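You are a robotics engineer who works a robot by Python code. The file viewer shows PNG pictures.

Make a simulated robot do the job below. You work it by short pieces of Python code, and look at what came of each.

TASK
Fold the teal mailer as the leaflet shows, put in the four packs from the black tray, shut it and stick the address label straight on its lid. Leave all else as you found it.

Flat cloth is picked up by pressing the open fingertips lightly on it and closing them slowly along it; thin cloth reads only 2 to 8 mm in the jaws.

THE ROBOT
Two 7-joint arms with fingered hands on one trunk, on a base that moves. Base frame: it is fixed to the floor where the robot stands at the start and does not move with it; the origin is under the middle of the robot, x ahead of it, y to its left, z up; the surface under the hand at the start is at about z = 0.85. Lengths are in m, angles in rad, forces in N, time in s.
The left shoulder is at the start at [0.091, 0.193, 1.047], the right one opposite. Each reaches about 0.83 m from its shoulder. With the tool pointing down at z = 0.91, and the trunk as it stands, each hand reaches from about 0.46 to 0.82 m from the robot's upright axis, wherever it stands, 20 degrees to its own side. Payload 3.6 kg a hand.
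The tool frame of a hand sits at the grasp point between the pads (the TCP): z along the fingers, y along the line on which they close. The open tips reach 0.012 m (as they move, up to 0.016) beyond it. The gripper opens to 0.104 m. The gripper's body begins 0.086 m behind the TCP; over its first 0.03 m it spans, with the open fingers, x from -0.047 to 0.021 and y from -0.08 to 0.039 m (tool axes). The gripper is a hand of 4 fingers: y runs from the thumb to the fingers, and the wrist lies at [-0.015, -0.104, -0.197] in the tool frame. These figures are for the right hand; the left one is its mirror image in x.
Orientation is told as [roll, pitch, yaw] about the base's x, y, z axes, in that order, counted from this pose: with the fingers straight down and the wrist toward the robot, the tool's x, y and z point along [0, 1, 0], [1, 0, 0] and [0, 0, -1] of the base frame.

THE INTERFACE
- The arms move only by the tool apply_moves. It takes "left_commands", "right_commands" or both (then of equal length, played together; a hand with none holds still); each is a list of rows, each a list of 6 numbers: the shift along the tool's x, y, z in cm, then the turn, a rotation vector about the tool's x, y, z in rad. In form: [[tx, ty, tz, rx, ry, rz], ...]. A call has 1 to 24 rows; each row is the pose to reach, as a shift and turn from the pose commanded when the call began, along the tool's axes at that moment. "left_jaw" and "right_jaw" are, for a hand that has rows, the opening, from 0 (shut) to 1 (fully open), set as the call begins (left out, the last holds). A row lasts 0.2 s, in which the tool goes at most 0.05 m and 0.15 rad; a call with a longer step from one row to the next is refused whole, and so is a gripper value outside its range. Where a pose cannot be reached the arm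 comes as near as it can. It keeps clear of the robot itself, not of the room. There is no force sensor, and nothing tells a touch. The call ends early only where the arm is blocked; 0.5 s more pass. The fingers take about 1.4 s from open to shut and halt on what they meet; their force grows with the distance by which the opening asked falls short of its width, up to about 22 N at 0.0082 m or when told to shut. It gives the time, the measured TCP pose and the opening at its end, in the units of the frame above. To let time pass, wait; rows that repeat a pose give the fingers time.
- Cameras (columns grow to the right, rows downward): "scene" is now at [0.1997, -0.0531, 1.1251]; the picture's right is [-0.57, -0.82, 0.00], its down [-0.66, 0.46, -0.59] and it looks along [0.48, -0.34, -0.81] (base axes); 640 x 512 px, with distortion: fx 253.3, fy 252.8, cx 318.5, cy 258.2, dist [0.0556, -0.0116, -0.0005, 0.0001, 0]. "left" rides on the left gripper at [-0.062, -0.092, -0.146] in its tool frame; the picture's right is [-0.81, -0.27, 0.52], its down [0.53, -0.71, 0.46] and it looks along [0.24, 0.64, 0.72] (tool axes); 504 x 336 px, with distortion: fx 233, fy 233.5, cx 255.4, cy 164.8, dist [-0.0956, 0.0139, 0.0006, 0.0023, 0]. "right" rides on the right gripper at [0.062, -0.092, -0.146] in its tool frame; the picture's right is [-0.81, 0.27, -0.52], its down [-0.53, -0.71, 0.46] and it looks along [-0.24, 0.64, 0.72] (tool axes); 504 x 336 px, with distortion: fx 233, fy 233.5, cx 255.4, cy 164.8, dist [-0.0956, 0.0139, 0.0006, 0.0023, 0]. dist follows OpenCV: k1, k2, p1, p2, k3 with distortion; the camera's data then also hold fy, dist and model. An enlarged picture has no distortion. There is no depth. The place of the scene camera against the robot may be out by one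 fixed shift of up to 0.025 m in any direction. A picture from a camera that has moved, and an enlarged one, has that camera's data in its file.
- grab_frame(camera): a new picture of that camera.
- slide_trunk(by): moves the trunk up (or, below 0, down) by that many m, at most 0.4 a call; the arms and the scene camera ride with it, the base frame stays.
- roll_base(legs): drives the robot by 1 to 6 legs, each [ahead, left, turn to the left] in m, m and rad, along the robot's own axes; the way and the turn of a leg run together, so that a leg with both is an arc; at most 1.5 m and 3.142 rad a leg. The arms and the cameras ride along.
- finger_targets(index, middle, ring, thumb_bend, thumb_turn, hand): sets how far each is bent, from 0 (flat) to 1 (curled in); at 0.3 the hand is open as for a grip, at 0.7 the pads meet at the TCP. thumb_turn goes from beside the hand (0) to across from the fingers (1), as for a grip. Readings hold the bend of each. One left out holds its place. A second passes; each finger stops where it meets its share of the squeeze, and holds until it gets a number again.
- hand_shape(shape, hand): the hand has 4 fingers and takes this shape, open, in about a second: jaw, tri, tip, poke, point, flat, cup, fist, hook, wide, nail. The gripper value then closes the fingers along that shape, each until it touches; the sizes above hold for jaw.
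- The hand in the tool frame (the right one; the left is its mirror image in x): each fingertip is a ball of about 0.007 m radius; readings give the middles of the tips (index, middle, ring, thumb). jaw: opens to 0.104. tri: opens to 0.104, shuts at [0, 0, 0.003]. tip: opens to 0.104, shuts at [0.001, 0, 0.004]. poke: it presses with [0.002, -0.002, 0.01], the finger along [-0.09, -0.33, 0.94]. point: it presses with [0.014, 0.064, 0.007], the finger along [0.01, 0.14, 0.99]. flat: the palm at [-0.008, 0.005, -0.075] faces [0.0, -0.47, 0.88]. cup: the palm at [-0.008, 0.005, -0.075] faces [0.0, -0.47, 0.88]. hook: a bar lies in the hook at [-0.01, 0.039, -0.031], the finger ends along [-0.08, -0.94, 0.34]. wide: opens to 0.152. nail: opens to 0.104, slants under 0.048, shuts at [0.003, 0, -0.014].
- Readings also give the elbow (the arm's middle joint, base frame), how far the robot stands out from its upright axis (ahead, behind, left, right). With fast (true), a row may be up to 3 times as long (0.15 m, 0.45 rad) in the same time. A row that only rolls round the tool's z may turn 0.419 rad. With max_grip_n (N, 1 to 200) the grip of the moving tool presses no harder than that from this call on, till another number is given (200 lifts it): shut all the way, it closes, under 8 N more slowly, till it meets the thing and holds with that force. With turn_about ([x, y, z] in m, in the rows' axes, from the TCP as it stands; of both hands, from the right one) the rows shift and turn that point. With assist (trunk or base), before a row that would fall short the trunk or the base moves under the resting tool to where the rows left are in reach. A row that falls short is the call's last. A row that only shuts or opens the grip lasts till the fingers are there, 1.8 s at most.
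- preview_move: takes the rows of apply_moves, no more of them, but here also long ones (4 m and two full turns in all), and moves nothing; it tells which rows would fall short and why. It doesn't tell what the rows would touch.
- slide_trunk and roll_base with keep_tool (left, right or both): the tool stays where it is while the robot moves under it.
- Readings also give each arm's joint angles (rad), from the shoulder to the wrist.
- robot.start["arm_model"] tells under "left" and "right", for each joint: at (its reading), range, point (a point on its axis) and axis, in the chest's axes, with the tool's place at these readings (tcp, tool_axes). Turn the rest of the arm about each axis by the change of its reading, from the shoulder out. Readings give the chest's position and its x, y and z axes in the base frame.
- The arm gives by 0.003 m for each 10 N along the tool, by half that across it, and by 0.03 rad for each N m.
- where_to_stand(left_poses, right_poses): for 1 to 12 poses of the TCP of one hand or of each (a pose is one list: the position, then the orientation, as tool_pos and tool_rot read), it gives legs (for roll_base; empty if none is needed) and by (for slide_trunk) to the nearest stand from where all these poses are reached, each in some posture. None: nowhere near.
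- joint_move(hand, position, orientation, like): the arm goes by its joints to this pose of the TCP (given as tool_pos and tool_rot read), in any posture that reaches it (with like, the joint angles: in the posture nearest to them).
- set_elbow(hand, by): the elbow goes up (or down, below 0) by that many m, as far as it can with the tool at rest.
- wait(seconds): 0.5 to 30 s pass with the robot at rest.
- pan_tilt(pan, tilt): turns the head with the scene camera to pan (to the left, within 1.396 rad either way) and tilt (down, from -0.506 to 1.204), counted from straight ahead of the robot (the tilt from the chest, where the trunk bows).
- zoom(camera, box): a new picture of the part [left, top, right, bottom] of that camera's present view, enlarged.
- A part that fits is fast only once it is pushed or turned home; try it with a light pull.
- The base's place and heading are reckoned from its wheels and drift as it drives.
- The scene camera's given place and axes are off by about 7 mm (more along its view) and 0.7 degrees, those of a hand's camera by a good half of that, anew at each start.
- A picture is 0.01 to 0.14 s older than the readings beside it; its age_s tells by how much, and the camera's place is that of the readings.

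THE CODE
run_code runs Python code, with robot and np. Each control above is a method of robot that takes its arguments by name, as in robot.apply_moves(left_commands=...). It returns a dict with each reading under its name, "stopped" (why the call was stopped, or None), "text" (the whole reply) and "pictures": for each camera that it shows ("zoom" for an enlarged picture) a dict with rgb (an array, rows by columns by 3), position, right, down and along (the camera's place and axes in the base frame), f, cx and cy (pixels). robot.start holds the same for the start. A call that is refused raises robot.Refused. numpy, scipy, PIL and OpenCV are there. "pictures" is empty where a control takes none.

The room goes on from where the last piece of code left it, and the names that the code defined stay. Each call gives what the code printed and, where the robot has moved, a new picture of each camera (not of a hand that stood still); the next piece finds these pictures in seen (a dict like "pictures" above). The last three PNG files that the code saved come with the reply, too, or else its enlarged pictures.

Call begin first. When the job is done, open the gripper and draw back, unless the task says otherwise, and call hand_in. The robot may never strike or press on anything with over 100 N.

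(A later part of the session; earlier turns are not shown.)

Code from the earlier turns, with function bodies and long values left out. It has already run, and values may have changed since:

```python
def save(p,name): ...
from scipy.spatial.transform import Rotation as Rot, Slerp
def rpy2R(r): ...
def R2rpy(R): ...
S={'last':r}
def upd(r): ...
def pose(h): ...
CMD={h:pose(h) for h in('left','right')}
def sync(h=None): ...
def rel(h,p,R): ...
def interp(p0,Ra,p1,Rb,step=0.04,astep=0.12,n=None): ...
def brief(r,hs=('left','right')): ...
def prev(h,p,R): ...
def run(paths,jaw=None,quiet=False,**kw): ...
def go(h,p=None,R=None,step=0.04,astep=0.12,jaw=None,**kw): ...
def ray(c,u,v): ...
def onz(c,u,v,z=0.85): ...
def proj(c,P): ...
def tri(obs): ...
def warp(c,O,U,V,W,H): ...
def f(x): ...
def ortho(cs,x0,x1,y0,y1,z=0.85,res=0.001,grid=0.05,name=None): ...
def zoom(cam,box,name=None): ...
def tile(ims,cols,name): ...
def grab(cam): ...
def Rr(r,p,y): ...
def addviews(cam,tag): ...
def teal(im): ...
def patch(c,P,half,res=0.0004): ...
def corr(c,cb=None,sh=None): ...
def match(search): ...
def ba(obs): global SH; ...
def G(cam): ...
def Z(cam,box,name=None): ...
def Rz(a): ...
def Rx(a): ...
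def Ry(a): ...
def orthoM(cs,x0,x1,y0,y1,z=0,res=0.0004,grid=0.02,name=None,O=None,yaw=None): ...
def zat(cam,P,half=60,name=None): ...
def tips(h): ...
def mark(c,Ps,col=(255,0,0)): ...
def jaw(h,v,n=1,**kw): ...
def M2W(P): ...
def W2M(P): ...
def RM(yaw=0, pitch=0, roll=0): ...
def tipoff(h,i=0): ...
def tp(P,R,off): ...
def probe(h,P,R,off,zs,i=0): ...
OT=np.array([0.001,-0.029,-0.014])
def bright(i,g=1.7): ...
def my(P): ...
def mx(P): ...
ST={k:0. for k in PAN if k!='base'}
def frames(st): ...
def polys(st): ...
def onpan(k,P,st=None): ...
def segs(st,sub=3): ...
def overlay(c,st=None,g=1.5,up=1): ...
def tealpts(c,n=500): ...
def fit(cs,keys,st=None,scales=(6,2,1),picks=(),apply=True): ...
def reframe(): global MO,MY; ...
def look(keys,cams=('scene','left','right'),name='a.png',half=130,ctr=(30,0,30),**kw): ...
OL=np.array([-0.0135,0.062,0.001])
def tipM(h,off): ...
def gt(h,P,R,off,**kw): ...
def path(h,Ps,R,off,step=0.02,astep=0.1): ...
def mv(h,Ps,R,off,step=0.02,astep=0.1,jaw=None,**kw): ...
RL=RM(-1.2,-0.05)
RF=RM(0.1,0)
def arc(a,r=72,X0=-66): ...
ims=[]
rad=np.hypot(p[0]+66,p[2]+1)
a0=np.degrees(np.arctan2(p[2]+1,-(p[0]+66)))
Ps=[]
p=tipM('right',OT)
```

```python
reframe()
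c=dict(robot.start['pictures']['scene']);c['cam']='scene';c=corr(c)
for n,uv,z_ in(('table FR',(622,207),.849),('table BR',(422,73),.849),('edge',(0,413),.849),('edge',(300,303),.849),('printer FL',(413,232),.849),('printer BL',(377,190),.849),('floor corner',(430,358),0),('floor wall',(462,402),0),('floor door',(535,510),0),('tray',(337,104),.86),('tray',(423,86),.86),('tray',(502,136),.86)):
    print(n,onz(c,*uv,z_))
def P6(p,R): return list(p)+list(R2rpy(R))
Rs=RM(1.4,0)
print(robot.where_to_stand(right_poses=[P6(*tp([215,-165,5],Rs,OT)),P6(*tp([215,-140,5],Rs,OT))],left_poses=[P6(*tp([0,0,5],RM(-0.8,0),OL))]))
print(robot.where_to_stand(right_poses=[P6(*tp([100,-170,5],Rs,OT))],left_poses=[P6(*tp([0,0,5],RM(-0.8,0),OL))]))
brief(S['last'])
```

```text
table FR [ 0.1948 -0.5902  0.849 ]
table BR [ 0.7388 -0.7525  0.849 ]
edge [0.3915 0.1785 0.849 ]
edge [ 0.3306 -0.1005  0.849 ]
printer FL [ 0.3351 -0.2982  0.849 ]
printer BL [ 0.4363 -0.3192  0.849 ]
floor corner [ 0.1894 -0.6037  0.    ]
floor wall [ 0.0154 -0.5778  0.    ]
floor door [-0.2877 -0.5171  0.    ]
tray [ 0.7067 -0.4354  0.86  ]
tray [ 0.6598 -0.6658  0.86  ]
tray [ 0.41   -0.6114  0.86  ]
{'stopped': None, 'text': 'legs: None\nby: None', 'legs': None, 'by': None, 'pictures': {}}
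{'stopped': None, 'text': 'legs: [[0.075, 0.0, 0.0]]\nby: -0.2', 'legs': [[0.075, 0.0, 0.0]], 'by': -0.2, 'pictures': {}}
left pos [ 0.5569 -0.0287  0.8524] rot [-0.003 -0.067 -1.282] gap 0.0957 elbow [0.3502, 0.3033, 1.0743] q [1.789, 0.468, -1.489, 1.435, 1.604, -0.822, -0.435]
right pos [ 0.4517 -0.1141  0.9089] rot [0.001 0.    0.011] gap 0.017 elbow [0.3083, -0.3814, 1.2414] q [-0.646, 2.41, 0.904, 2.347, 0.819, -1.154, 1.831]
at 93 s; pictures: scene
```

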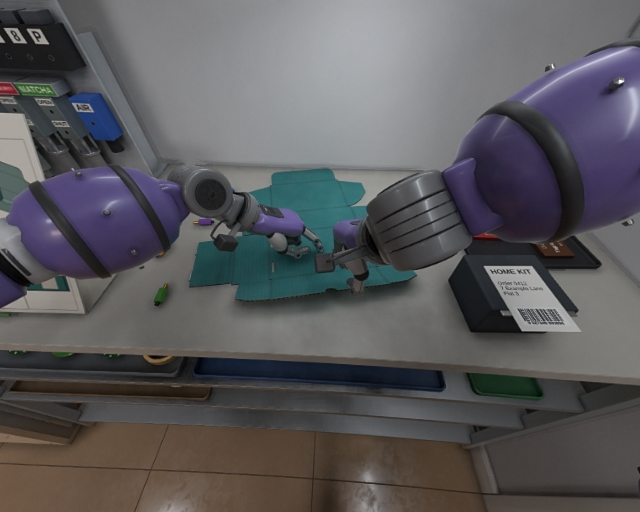

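```python
p=tipM('left',OL)
mv('left',[p+[0,0,30],[-40,40,130]],[RL,RM(-0.7,0)],OL)
mv('right',[[-120,-90,150]],RM(0.6,0),OT)
brief(S['last'])
r=upd(robot.roll_base(legs=[[0.11,0,0]]));print(r['text']);sync()
upd(robot.pan_tilt(pan=-0.28,tilt=1.0))
```

```text
left pt [-41.7  38.2 130.9] aim [-40  40 130] aerr 0.007 t 95.4
right pt [-121.   -90.   151.3] aim [-120  -90  150] aerr 0.004 t 97.1
left pos [ 0.4965 -0.0008  0.9819] rot [ 0.005  0.003 -0.75 ] gap 0.0001 elbow [0.3399, 0.3542, 1.1552] q [2.053, 0.639, -1.494, 1.99, 1.196, -1.117, 0.677]
right pos [ 0.472  -0.1624  0.9879] rot [ 0.003 -0.002  0.55 ] gap 0.017 elbow [0.2181, -0.4467, 1.2647] q [-0.335, 2.119, 0.784, 2.21, 1.374, -0.707, 0.7]
time_s: 101.7
left_tool_pos: [0.5852, 0.0009, 0.981]
left_tool_rot: [0.006, 0.003, -0.747]
left_finger_gap: 0.0001
left_shape: point
left_bend: [0.29, 1.0, 1.0, 0.99, 0.87]
left_fingertips: [[-0.0144, 0.0616, 0.0005], [0.0089, -0.0062, -0.0572], [0.0251, -0.0095, -0.0629], [-0.0171, 0.0308, -0.0268]]
left_joint angles: [2.053, 0.641, -1.494, 1.991, 1.194, -1.117, 0.679]
left_elbow: [0.4275, 0.3576, 1.1587]
right_tool_pos: [0.5602, -0.1614, 0.9871]
right_tool_rot: [0.004, 0.001, 0.551]
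right_finger_gap: 0.017
right_shape: fingers
right_bend: [0.92, 0.93, 0.95, 0.41, 1.0]
right_fingertips: [[0.0051, -0.0148, -0.0431], [-0.0091, -0.0034, -0.0467], [-0.025, -0.0075, -0.0547], [0.001, -0.0306, -0.0146]]
right_joint angles: [-0.337, 2.121, 0.784, 2.21, 1.372, -0.707, 0.703]
right_elbow: [0.3087, -0.4466, 1.2697]
trunk travel left (down, up): [-0.395, 0.141]
robot x, y, heading: [0.0887, -0.0014, 0.002]
stands out: [0.552, 0.26, 0.418, 0.523]
chest position: [0.1429, -0.0005, 1.1705]
chest axes: [[0.8778, 0.0021, -0.479], [-0.0024, 1.0, 0.0], [0.479, 0.0012, 0.8778]]
head pan, tilt: [-0.22, 0.848]
stopped in leg 1: the robot was blocked (the scanner: something stands in the base's way); the commanded pose is now the measured one
at 103 s; pictures: scene, right, left
```

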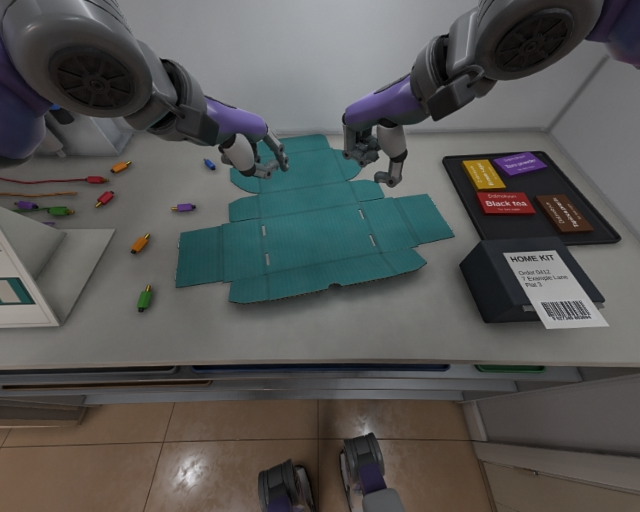

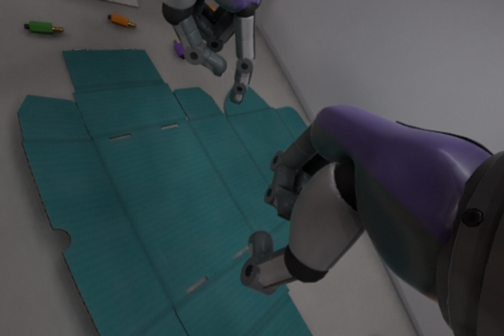

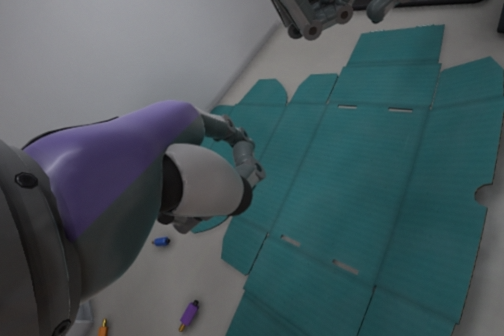

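```python
look(['x','y','z','yaw','F'],half=150);reframe()
def pv(h,P,R,off):
    t=prev(h,*tp(P,R,off))['text'].split('\n');return ' | '.join(x for x in t if 'fingertips' not in x)
for yaw in(0.95,0.8):
    print(pv('right',[175,-160,5],RM(yaw),OT))
    print(pv('right',[195,-130,5],RM(yaw),OT))
print(pv('left',[0,10,5],RM(-0.55,0),OL))
```

```text
{'x': np.float64(570.9), 'y': np.float64(-91.9), 'z': np.float64(851.3), 'yaw': np.float64(-3.0), 'F': np.float64(24.9)} inl 0.68
every row is in reach
right hand would fall short: row 1 (row 1: joint 1, 2 at its end (1 is at the shoulder); short by 0.014 m and 0.017 rad; another posture of the arm reaches the last pose; with assist the robot looks for a place from which the rows are in reach)
every row is in reach
right hand would fall short: row 1 (row 1: joint 1, 2 at its end (1 is at the shoulder); short by 0.006 m and 0.0 rad; another posture of the arm reaches the last pose; with assist the robot looks for a place from which the rows are in reach)
every row is in reach
at 103 s; pictures: scene, a.png
```

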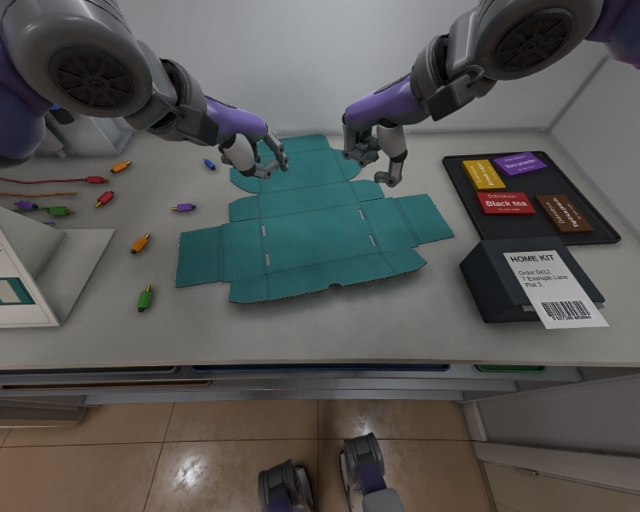

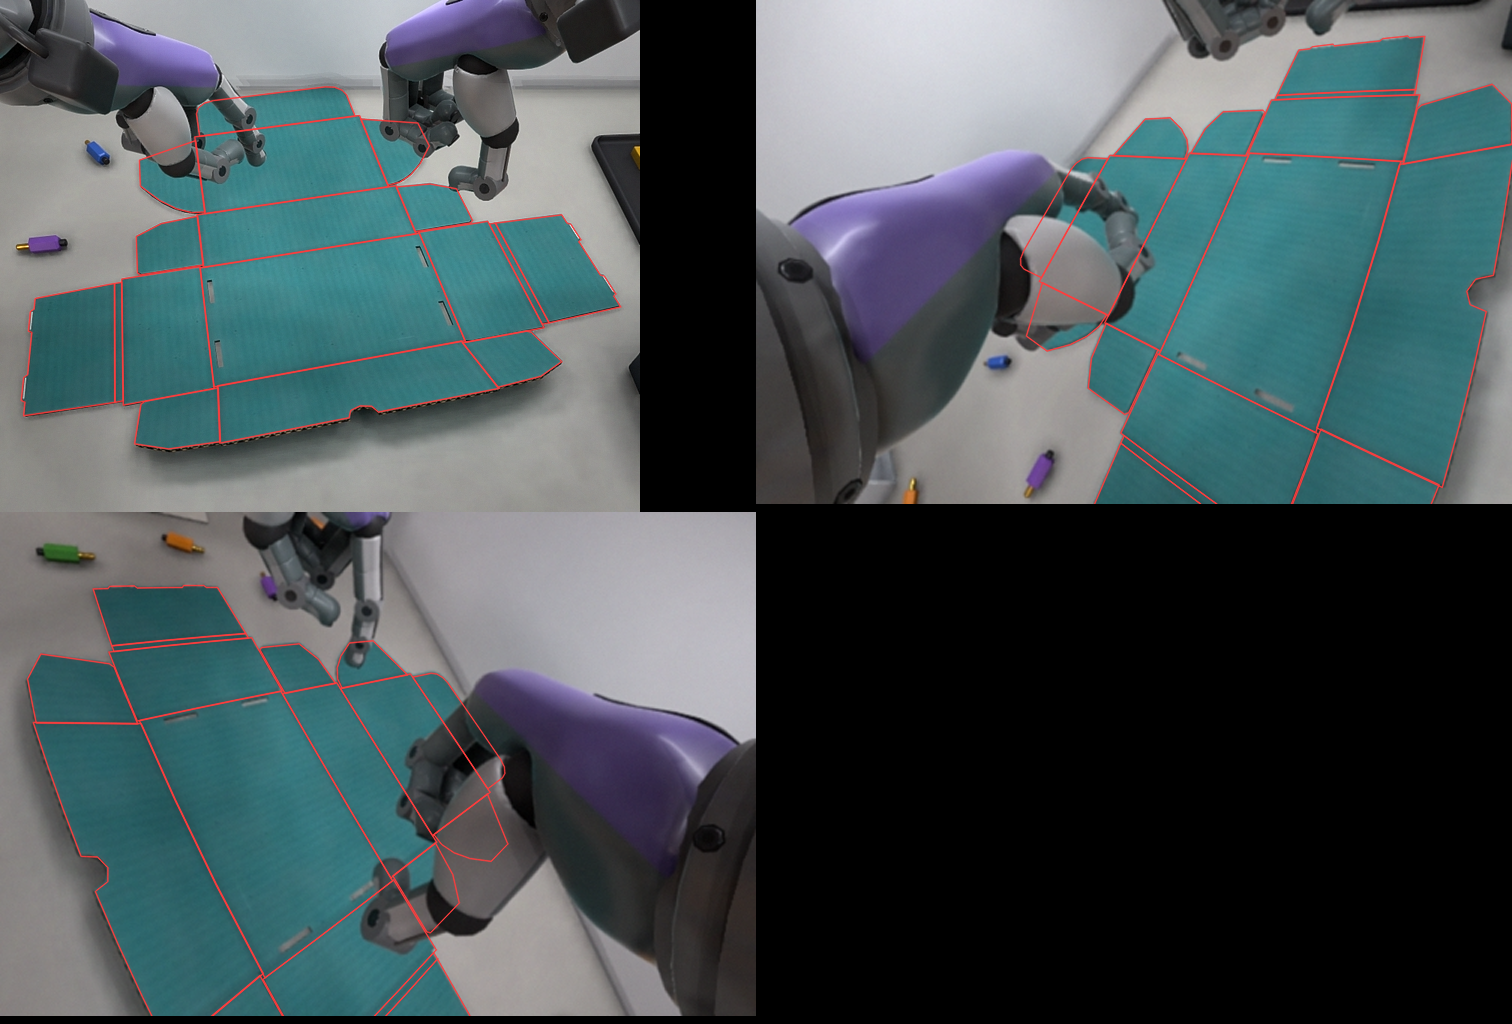

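```python
RL=RM(-0.6,-0.05)
mv('right',[[-40,-170,150]],RM(0.8,0),OT)
mv('left',[[30,0,60],[30,0,15],[30,0,5.5]],RL,OL)
mv('left',[[-10,0,5.5]],RL,OL,step=0.005)
mv('left',[[-10,0,40]],RL,OL)
ST['x']-=38
look(['x','y','yaw','F'],half=150);reframe()
```

```text
right pt [ -40.2 -169.3  152.4] aim [ -40 -170  150] aerr 0.007 t 104.3
left pt [29.1  0.1  7.9] aim [30.   0.   5.5] aerr 0.005 t 106.4
left pt [-10.1   2.1   6. ] aim [-10.    0.    5.5] aerr 0.005 t 108.2
left pt [-12.4   0.4  38.5] aim [-10   0  40] aerr 0.006 t 109.1
{'x': np.float64(519.3), 'y': np.float64(-95.1), 'yaw': np.float64(2.3), 'F': np.float64(70.1)} inl 0.12
at 109 s; pictures: scene, right, left, a.png
```

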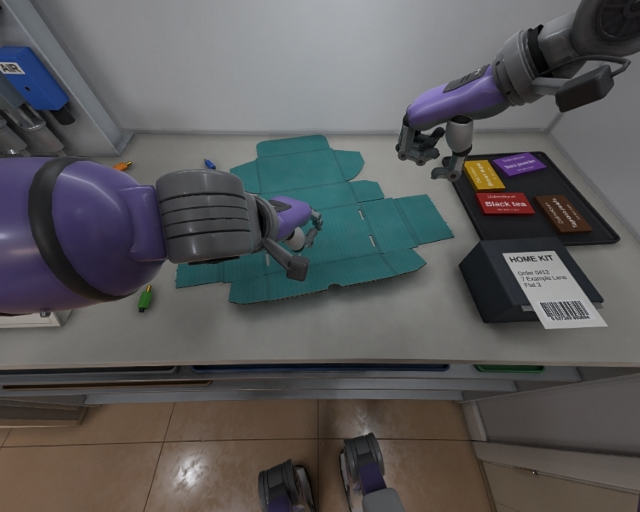

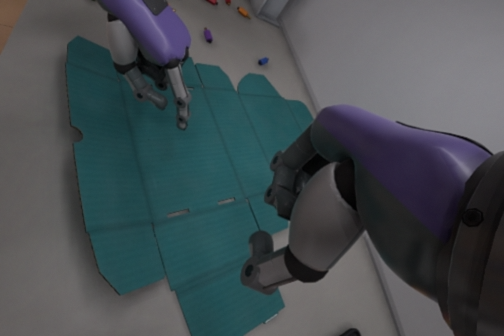

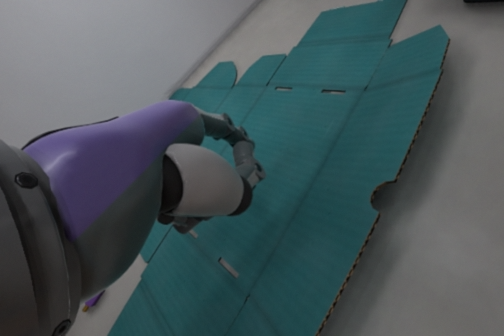

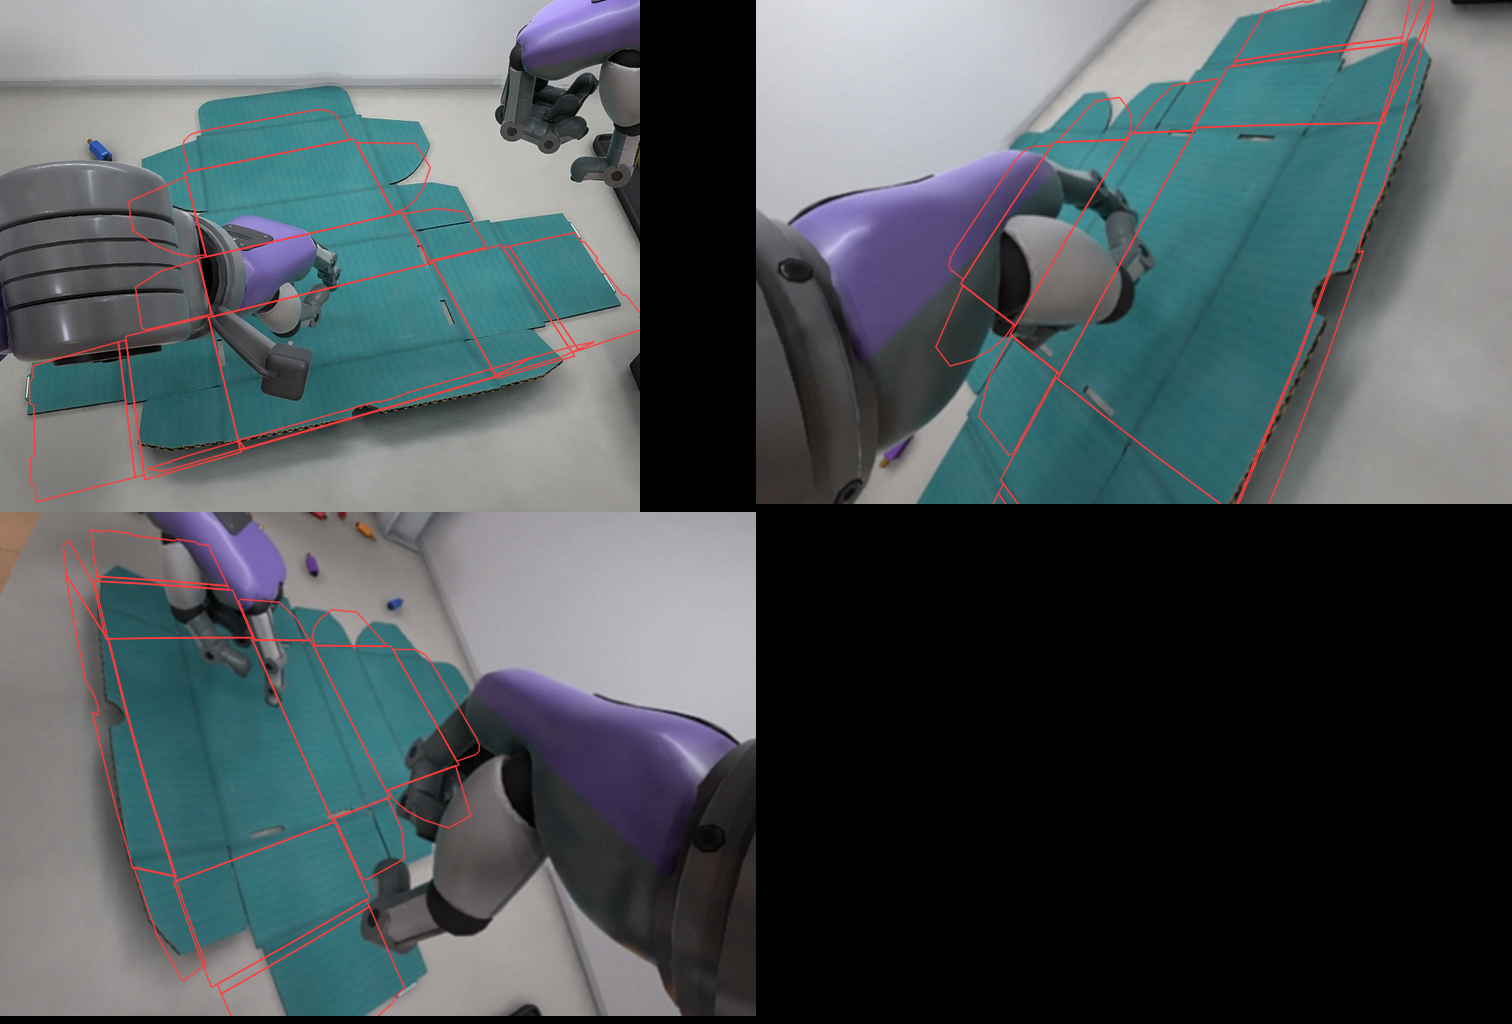

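```python
ST.update(x=570.9,y=-91.9,yaw=-3.0,F=24.9)
look(['x','y','yaw','F'],half=150);reframe()
mv('left',[[30,0,30],[30,0,12],[30,0,2]],RL,OL)
print(tipoff('left')-OL)
mv('left',[[10,0,2]],RL,OL,step=0.005)
print(tipoff('left')-OL)
def refit(keys,tries,**kw):
    cs=[zat('scene',M2W((30,0,30)),150),G('left'),G('right')];S['cs']=cs
    pts=[tealpts(c,200) for c in cs]
    def score(s):
        A,B=segs(s,2);e=[]
        for c,P in zip(cs,pts):
            a=proj(c,A);b=proj(c,B);ok=np.isfinite(a).all(1)&np.isfinite(b).all(1);a=a[ok];b=b[ok]
            d=b-a;w=P[:,None]-a[None];t=np.clip((w*d).sum(-1)/((d*d).sum(-1)+1e-9),0,1)
            e.append(np.linalg.norm(w-t[...,None]*d,axis=-1).min(1))
        return np.log1p((np.concatenate(e)/3)**2).mean()
    import itertools
    st=dict(ST)
    for grp in tries:
        best=min((dict(st,**{k:st[k]+v for k,v in zip(grp,vs)}) for vs in itertools.product(*grp.values())),key=score);st=best
    fit(cs,keys,st=st,scales=(3,1))
    tile([overlay(c,up=1 if c['cam']=='scene' else 1.5) for c in cs],2,kw.get('name','a.png'))
refit(['x','y','yaw','F'],[{'x':range(-24,1,4),'yaw':range(-4,5,2)}])
```

```text
{'x': np.float64(570.7), 'y': np.float64(-91.9), 'yaw': np.float64(-2.9), 'F': np.float64(25.7)} inl 0.52
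left pt [29.8  1.2  5.2] aim [30  0  2] aerr 0.010 t 110.5
[ 0.0002  0.0014 -0.0024]
left pt [10.8 -0.1  4.5] aim [10  0  2] aerr 0.012 t 111.8
[-0.0008  0.0044 -0.002 ]
{'x': np.float64(565.2), 'y': np.float64(-93.5), 'yaw': np.float64(-2.8), 'F': np.float64(24.2)} inl 0.57
at 112 s; pictures: scene, left, a.png
```

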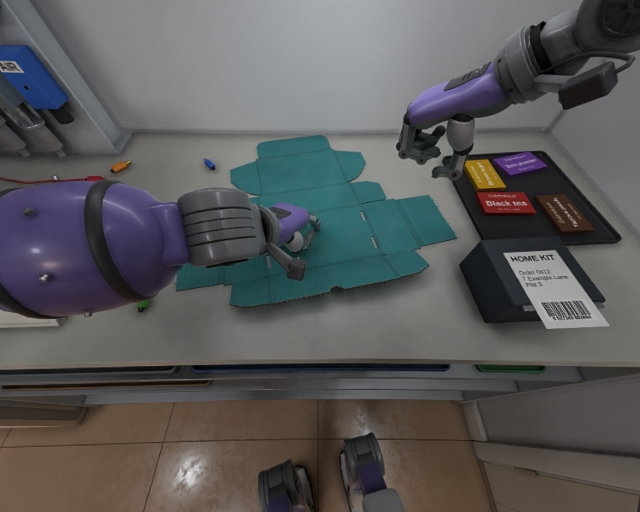

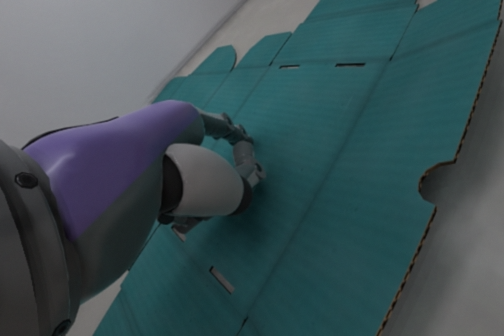

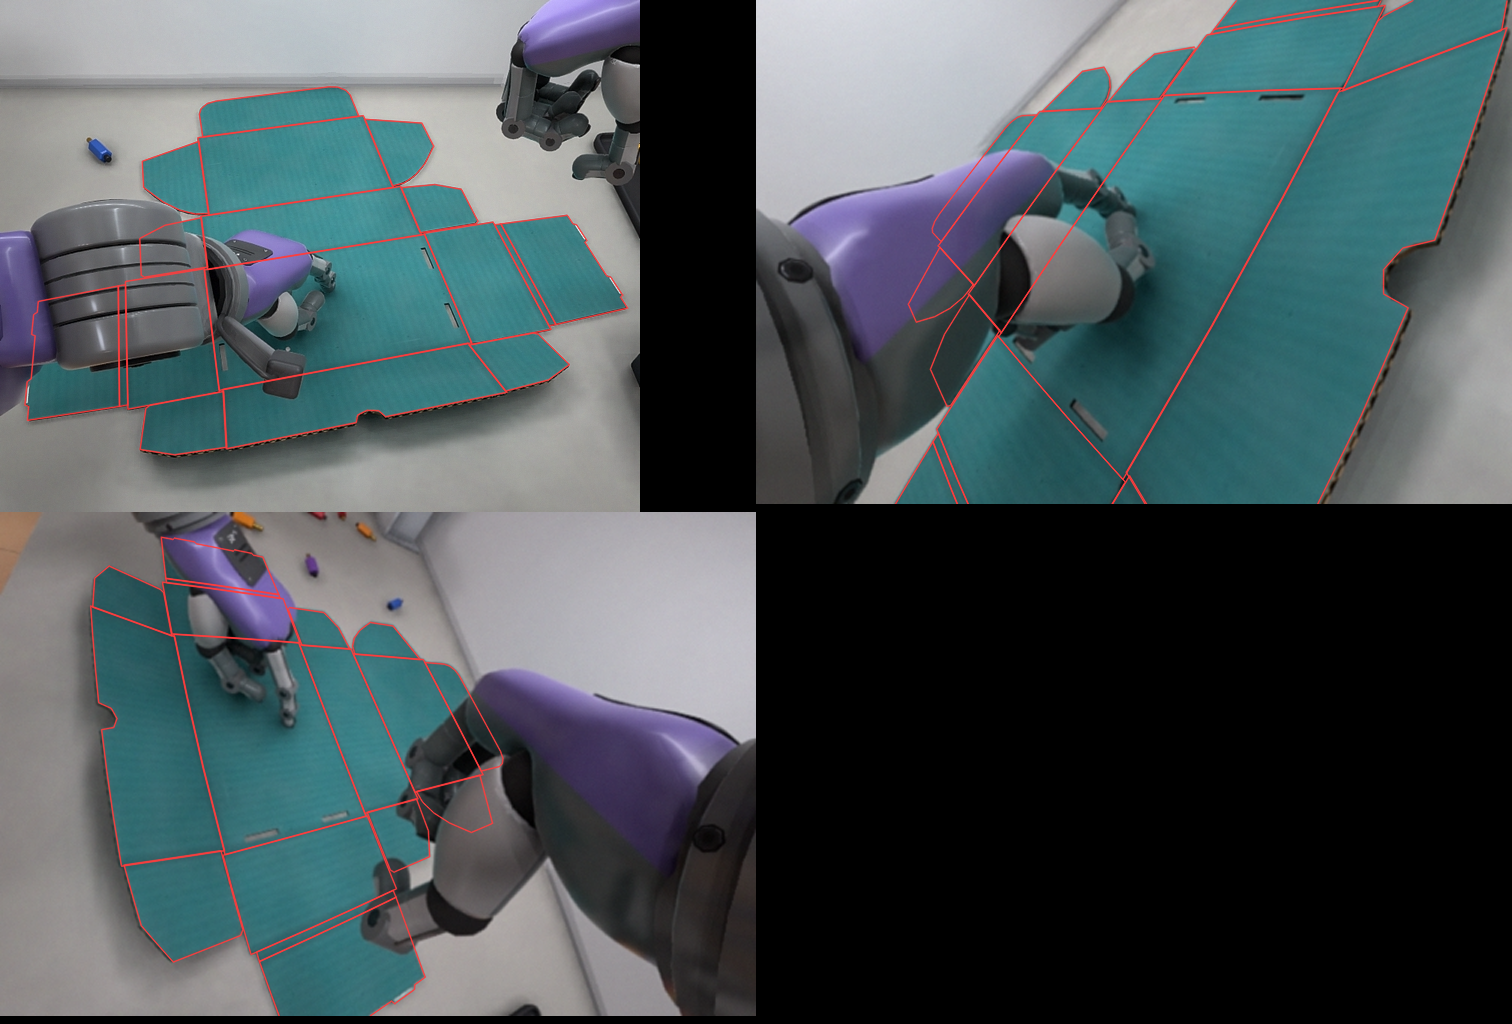

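```python
reframe()
mv('left',[[15,0,40],[60,0,90]],RL,OL)
r=upd(robot.slide_trunk(by=-0.06,keep_tool='both'));print(r['stopped'],r['chest position']);sync()
print(pv('right',[175,-160,5],RM(0.95),OT))
print(pv('right',[200,-120,5],RM(0.95),OT))
for yaw,pit in((-0.6,-0.3),(-0.6,-0.1),(-0.4,-0.2)):
    print(pv('left',[255,-40,2],RM(yaw,pit),OL))
brief(r)
```

```text
left pt [58.   0.1 90.3] aim [60  0 90] aerr 0.005 t 113.4
None [0.1522, 0.0015, 1.1146]
every row is in reach
every row is in reach
every row is in reach
every row is in reach
every row is in reach
left pos [ 0.583  -0.0468  0.9394] rot [-0.002 -0.05  -0.654] gap 0.0002 elbow [0.4565, 0.3165, 1.0987] q [2.094, 0.501, -1.436, 2.018, 1.049, -1.239, 0.92]
right pos [ 0.5446 -0.2397  0.9891] rot [-0.003  0.     0.75 ] gap 0.017 elbow [0.2419, -0.4897, 1.167] q [-0.11, 1.803, 0.857, 2.124, 1.831, -0.97, -0.033]
at 115 s; pictures: scene, left
```

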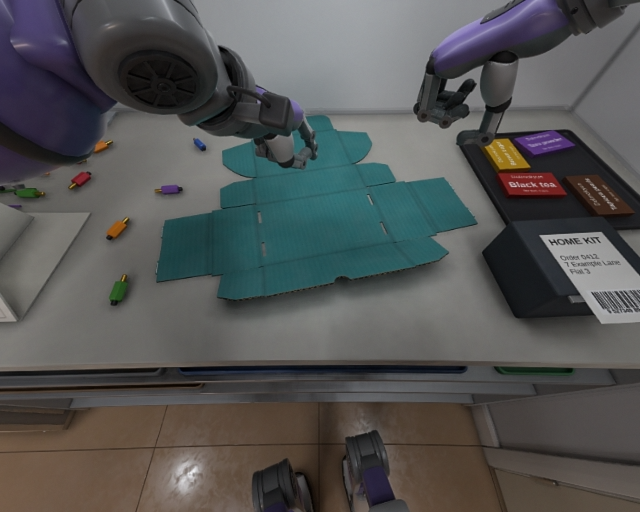

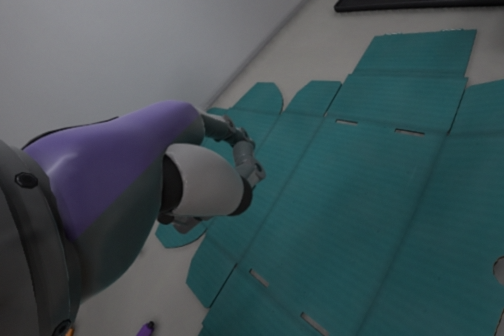

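```python
RL=RM(-0.6,-0.12)
mv('left',[[250,-42,50],[250,-42,12],[250,-42,1]],RL,OL)
RN=RM(0.95,0)
E=np.array([181,-150.2,0]);d=np.array([0.575,0.818,0])
mv('right',[E-14*d+[0,0,60],E-14*d+[0,0,14],E-14*d+[0,0,3]],RN,OT,step=0.015)
look(['x','y','yaw'],name='a.png',ctr=(120,-40,0),half=100);reframe()
def nailpt(pan,E,d,a,s,h=7,st=None):
    st=dict(st or ST);st[pan]=a
    return onpan(pan,E-d*s+[0,0,h-1],st)
ims=[]
for P in (E-7*d+[0,0,3],E-2*d+[0,0,3],E-1*d+[0,0,6],E-0.5*d+[0,0,9],E+0*d+[0,0,13]):
    mv('right',[P],RN,OT,step=0.004)
    ims.append(zat('left',M2W(E+[0,0,5]),42))
tile([bright(i) for i in ims],3,'b.png')
```

```text
left pt [249.7 -42.9   6.4] aim [250 -42   1] aerr 0.013 t 118.2
right pt [ 174.2 -161.9    6.9] aim [ 173.  -161.7    3. ] aerr 0.005 t 122.9
{'x': np.float64(564.9), 'y': np.float64(-93.0), 'yaw': np.float64(-2.7)} inl 0.31
right pt [ 177.7 -157.2    5.7] aim [ 177.  -155.9    3. ] aerr 0.004 t 123.7
right pt [ 180.3 -153.7    6.7] aim [ 179.8 -151.8    3. ] aerr 0.009 t 124.5
right pt [ 180.7 -153.     5.9] aim [ 180.4 -151.     6. ] aerr 0.005 t 125.2
right pt [ 180.7 -153.1    8.1] aim [ 180.7 -150.6    9. ] aerr 0.004 t 125.9
right pt [ 180.1 -152.2   11.1] aim [ 181.  -150.2   13. ] aerr 0.004 t 126.6
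at 127 s; pictures: scene, right, left, a.png, b.png
```

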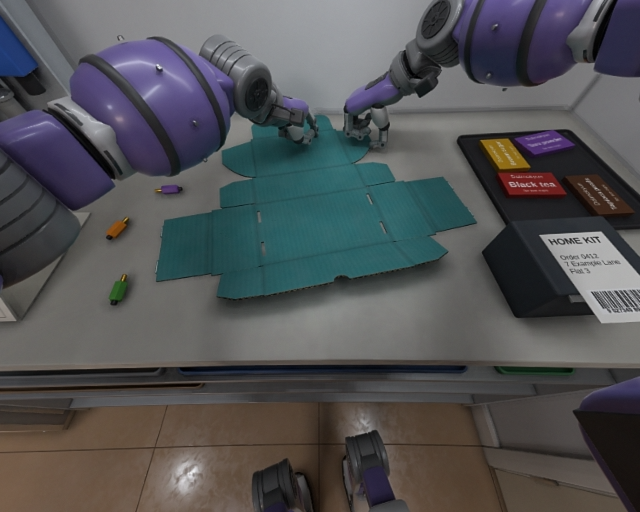

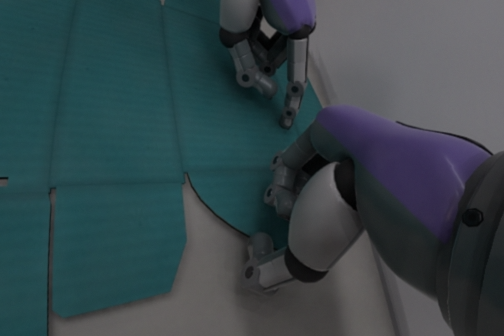

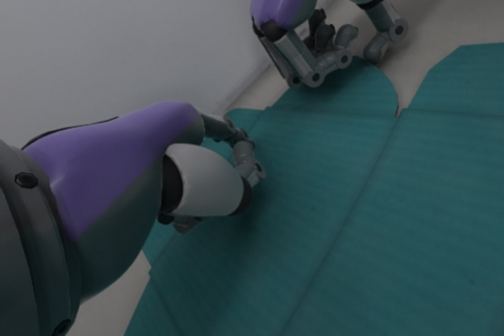

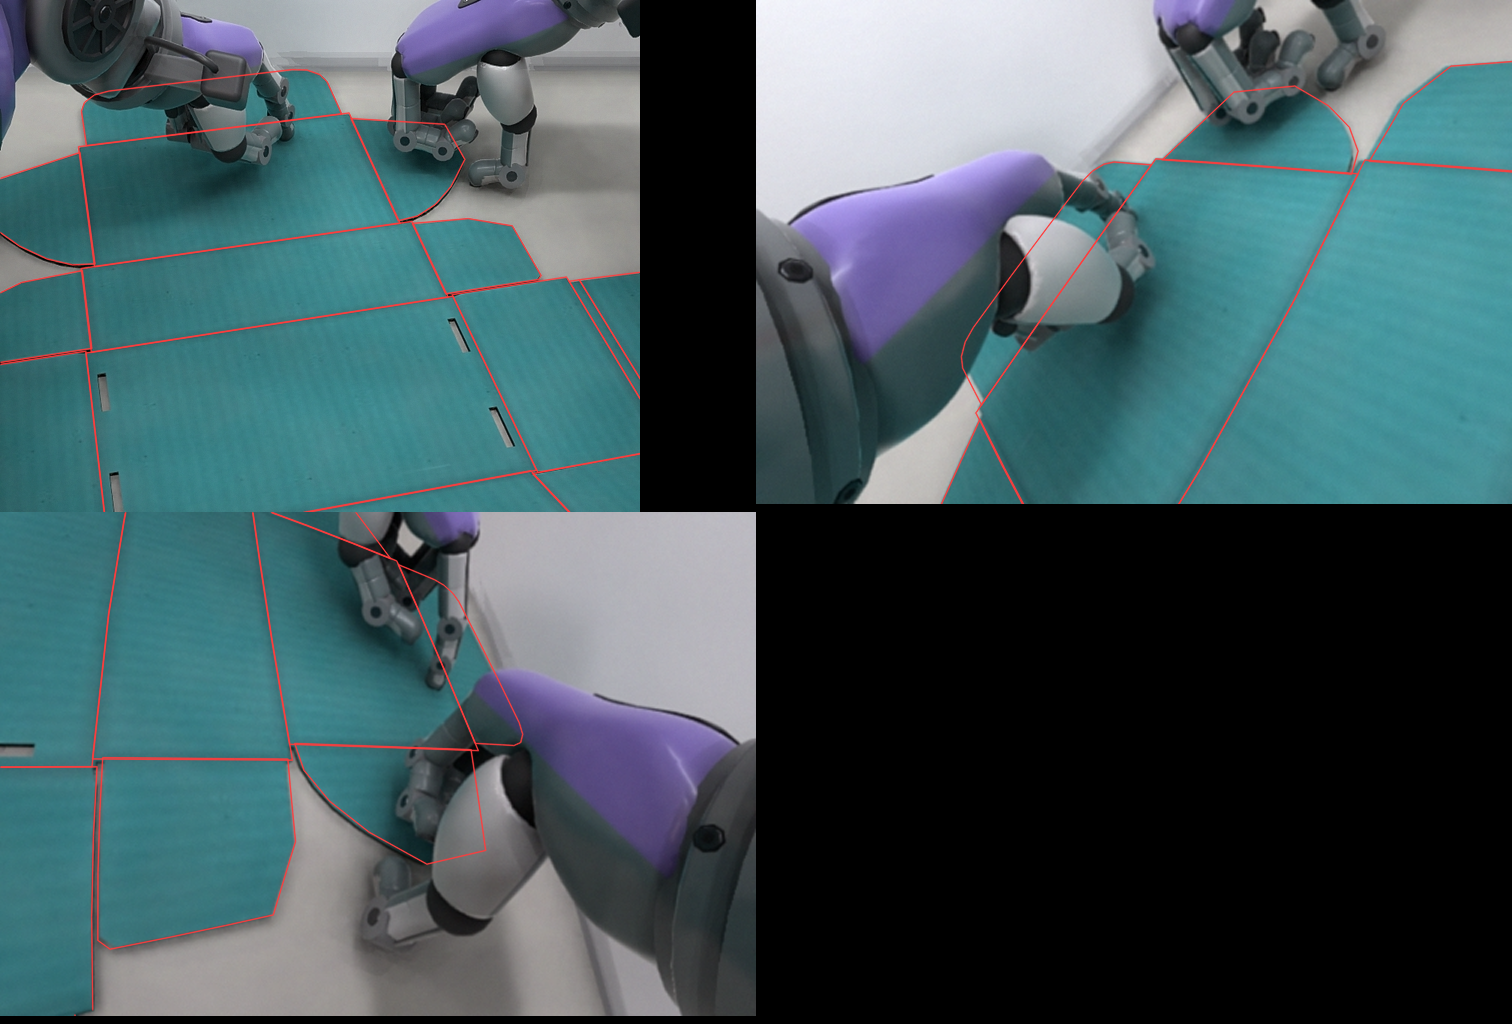

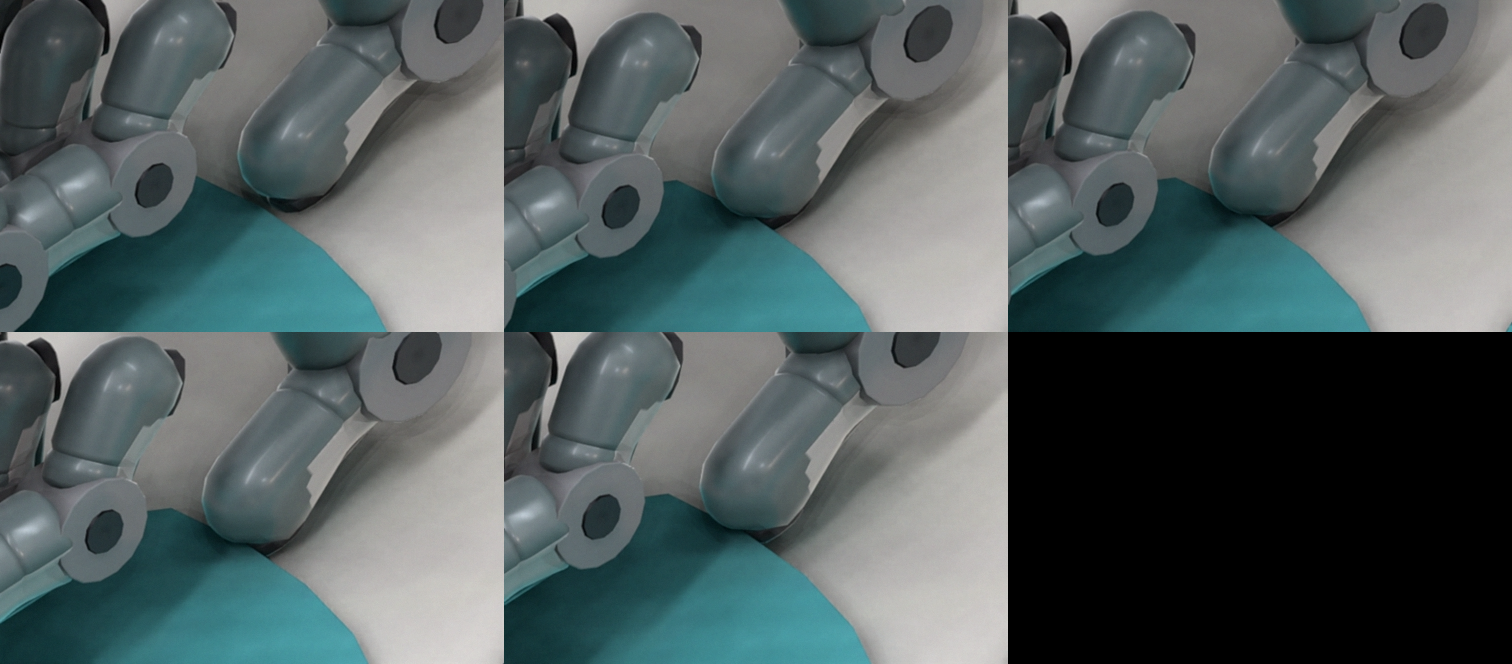

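```python
look(['x','y','yaw','dR'],ctr=(120,-40,0),half=100);reframe()
print(tipM('right',OT))
Ps=[nailpt('dR',E,d,a,s) for a,s in((9,1.0),(12,1.3),(15,1.6),(18,2),(21,2.3),(24,2.6),(27,3),(30,3.3))]
print(np.round(Ps,1))
mv('right',Ps,RN,OT,step=0.004)
ST['dR']=25
look(['x','y','yaw','dR'],ctr=(120,-40,0),half=100)
```

```text
{'x': np.float64(565.8), 'y': np.float64(-92.8), 'yaw': np.float64(-2.5), 'dR': np.float64(0.1)} inl 0.32
[ 179.6498 -151.0311   13.    ]
[[ 180.4 -149.3   15.1]
 [ 180.3 -148.6   17.9]
 [ 180.1 -147.8   20.7]
 [ 179.9 -147.    23.4]
 [ 179.7 -145.9   26.1]
 [ 179.5 -144.7   28.8]
 [ 179.3 -143.4   31.4]
 [ 179.1 -141.8   33.9]]
right pt [ 178.8 -141.8   32.5] aim [ 179.1 -141.8   33.9] aerr 0.004 t 128.7
{'x': np.float64(567.4), 'y': np.float64(-90.1), 'yaw': np.float64(-2.8), 'dR': np.float64(-1.8)} inl 0.36
at 129 s; pictures: scene, right, a.png
```

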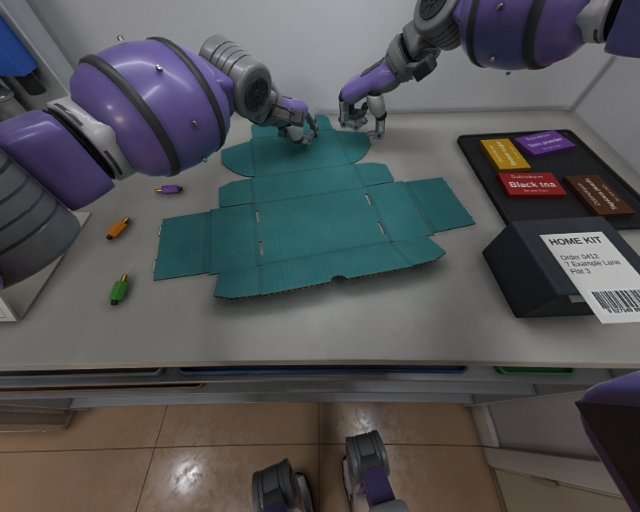

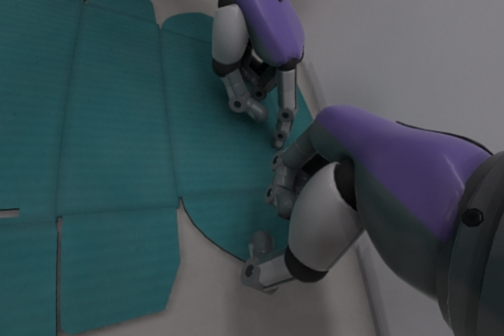

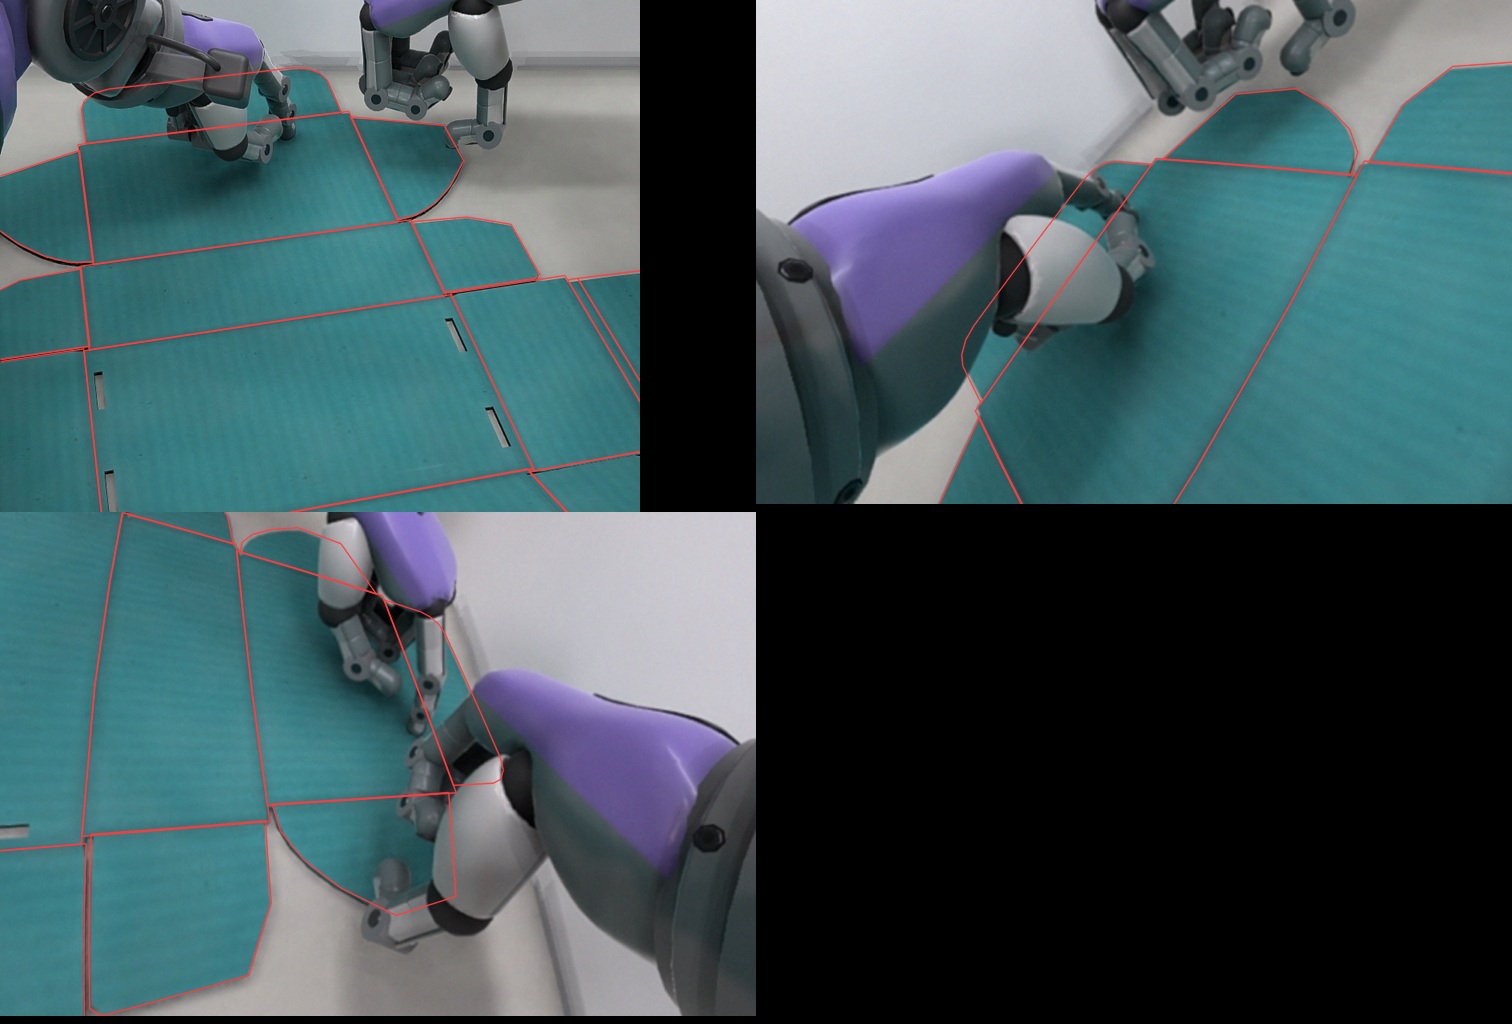

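```python
ST['dR']=0;reframe()
p=tipM('left',OL)
mv('left',[p+[0,0,14],[250,-45,14],[250,-45,-2]],RL,OL)
mv('right',[E-14*d+[0,0,30],E-12*d+[0,0,12],E-12*d+[0,0,2]],RN,OT,step=0.015)
ims=[]
for P in (E-3*d+[0,0,2],E+2*d+[0,0,2],E+3*d+[0,0,7],E+3*d+[0,0,12],E+3.5*d+[0,0,17]):
    mv('right',[P],RN,OT,step=0.005)
    ims.append(zat('left',M2W(E+[0,0,5]),42))
ims.append(zat('right',M2W(E+[0,0,5]),42))
tile([bright(i) for i in ims],3,'b.png')
ST['dR']=8
look(['x','y','yaw','dR'],ctr=(170,-120,0),half=55)
```

```text
left pt [249.3 -45.9   5.3] aim [250 -45  -2] aerr 0.020 t 129.8
right pt [ 173.2 -160.2    6.6] aim [ 174.1 -160.     2. ] aerr 0.005 t 131.3
right pt [ 178.4 -154.6    6. ] aim [ 179.3 -152.7    2. ] aerr 0.007 t 132.1
right pt [ 180.5 -152.7    6.1] aim [ 182.2 -148.6    2. ] aerr 0.007 t 132.7
right pt [ 182.  -151.7    7.9] aim [ 182.7 -147.7    7. ] aerr 0.005 t 133.3
right pt [ 182.  -151.6   10.7] aim [ 182.7 -147.7   12. ] aerr 0.004 t 134.2
right pt [ 182.3 -150.8   16.1] aim [ 183.  -147.3   17. ] aerr 0.004 t 134.8
{'x': np.float64(570.9), 'y': np.float64(-91.0), 'yaw': np.float64(-2.6), 'dR': np.float64(6.3)} inl 0.37
at 135 s; pictures: scene, right, b.png, a.png
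```

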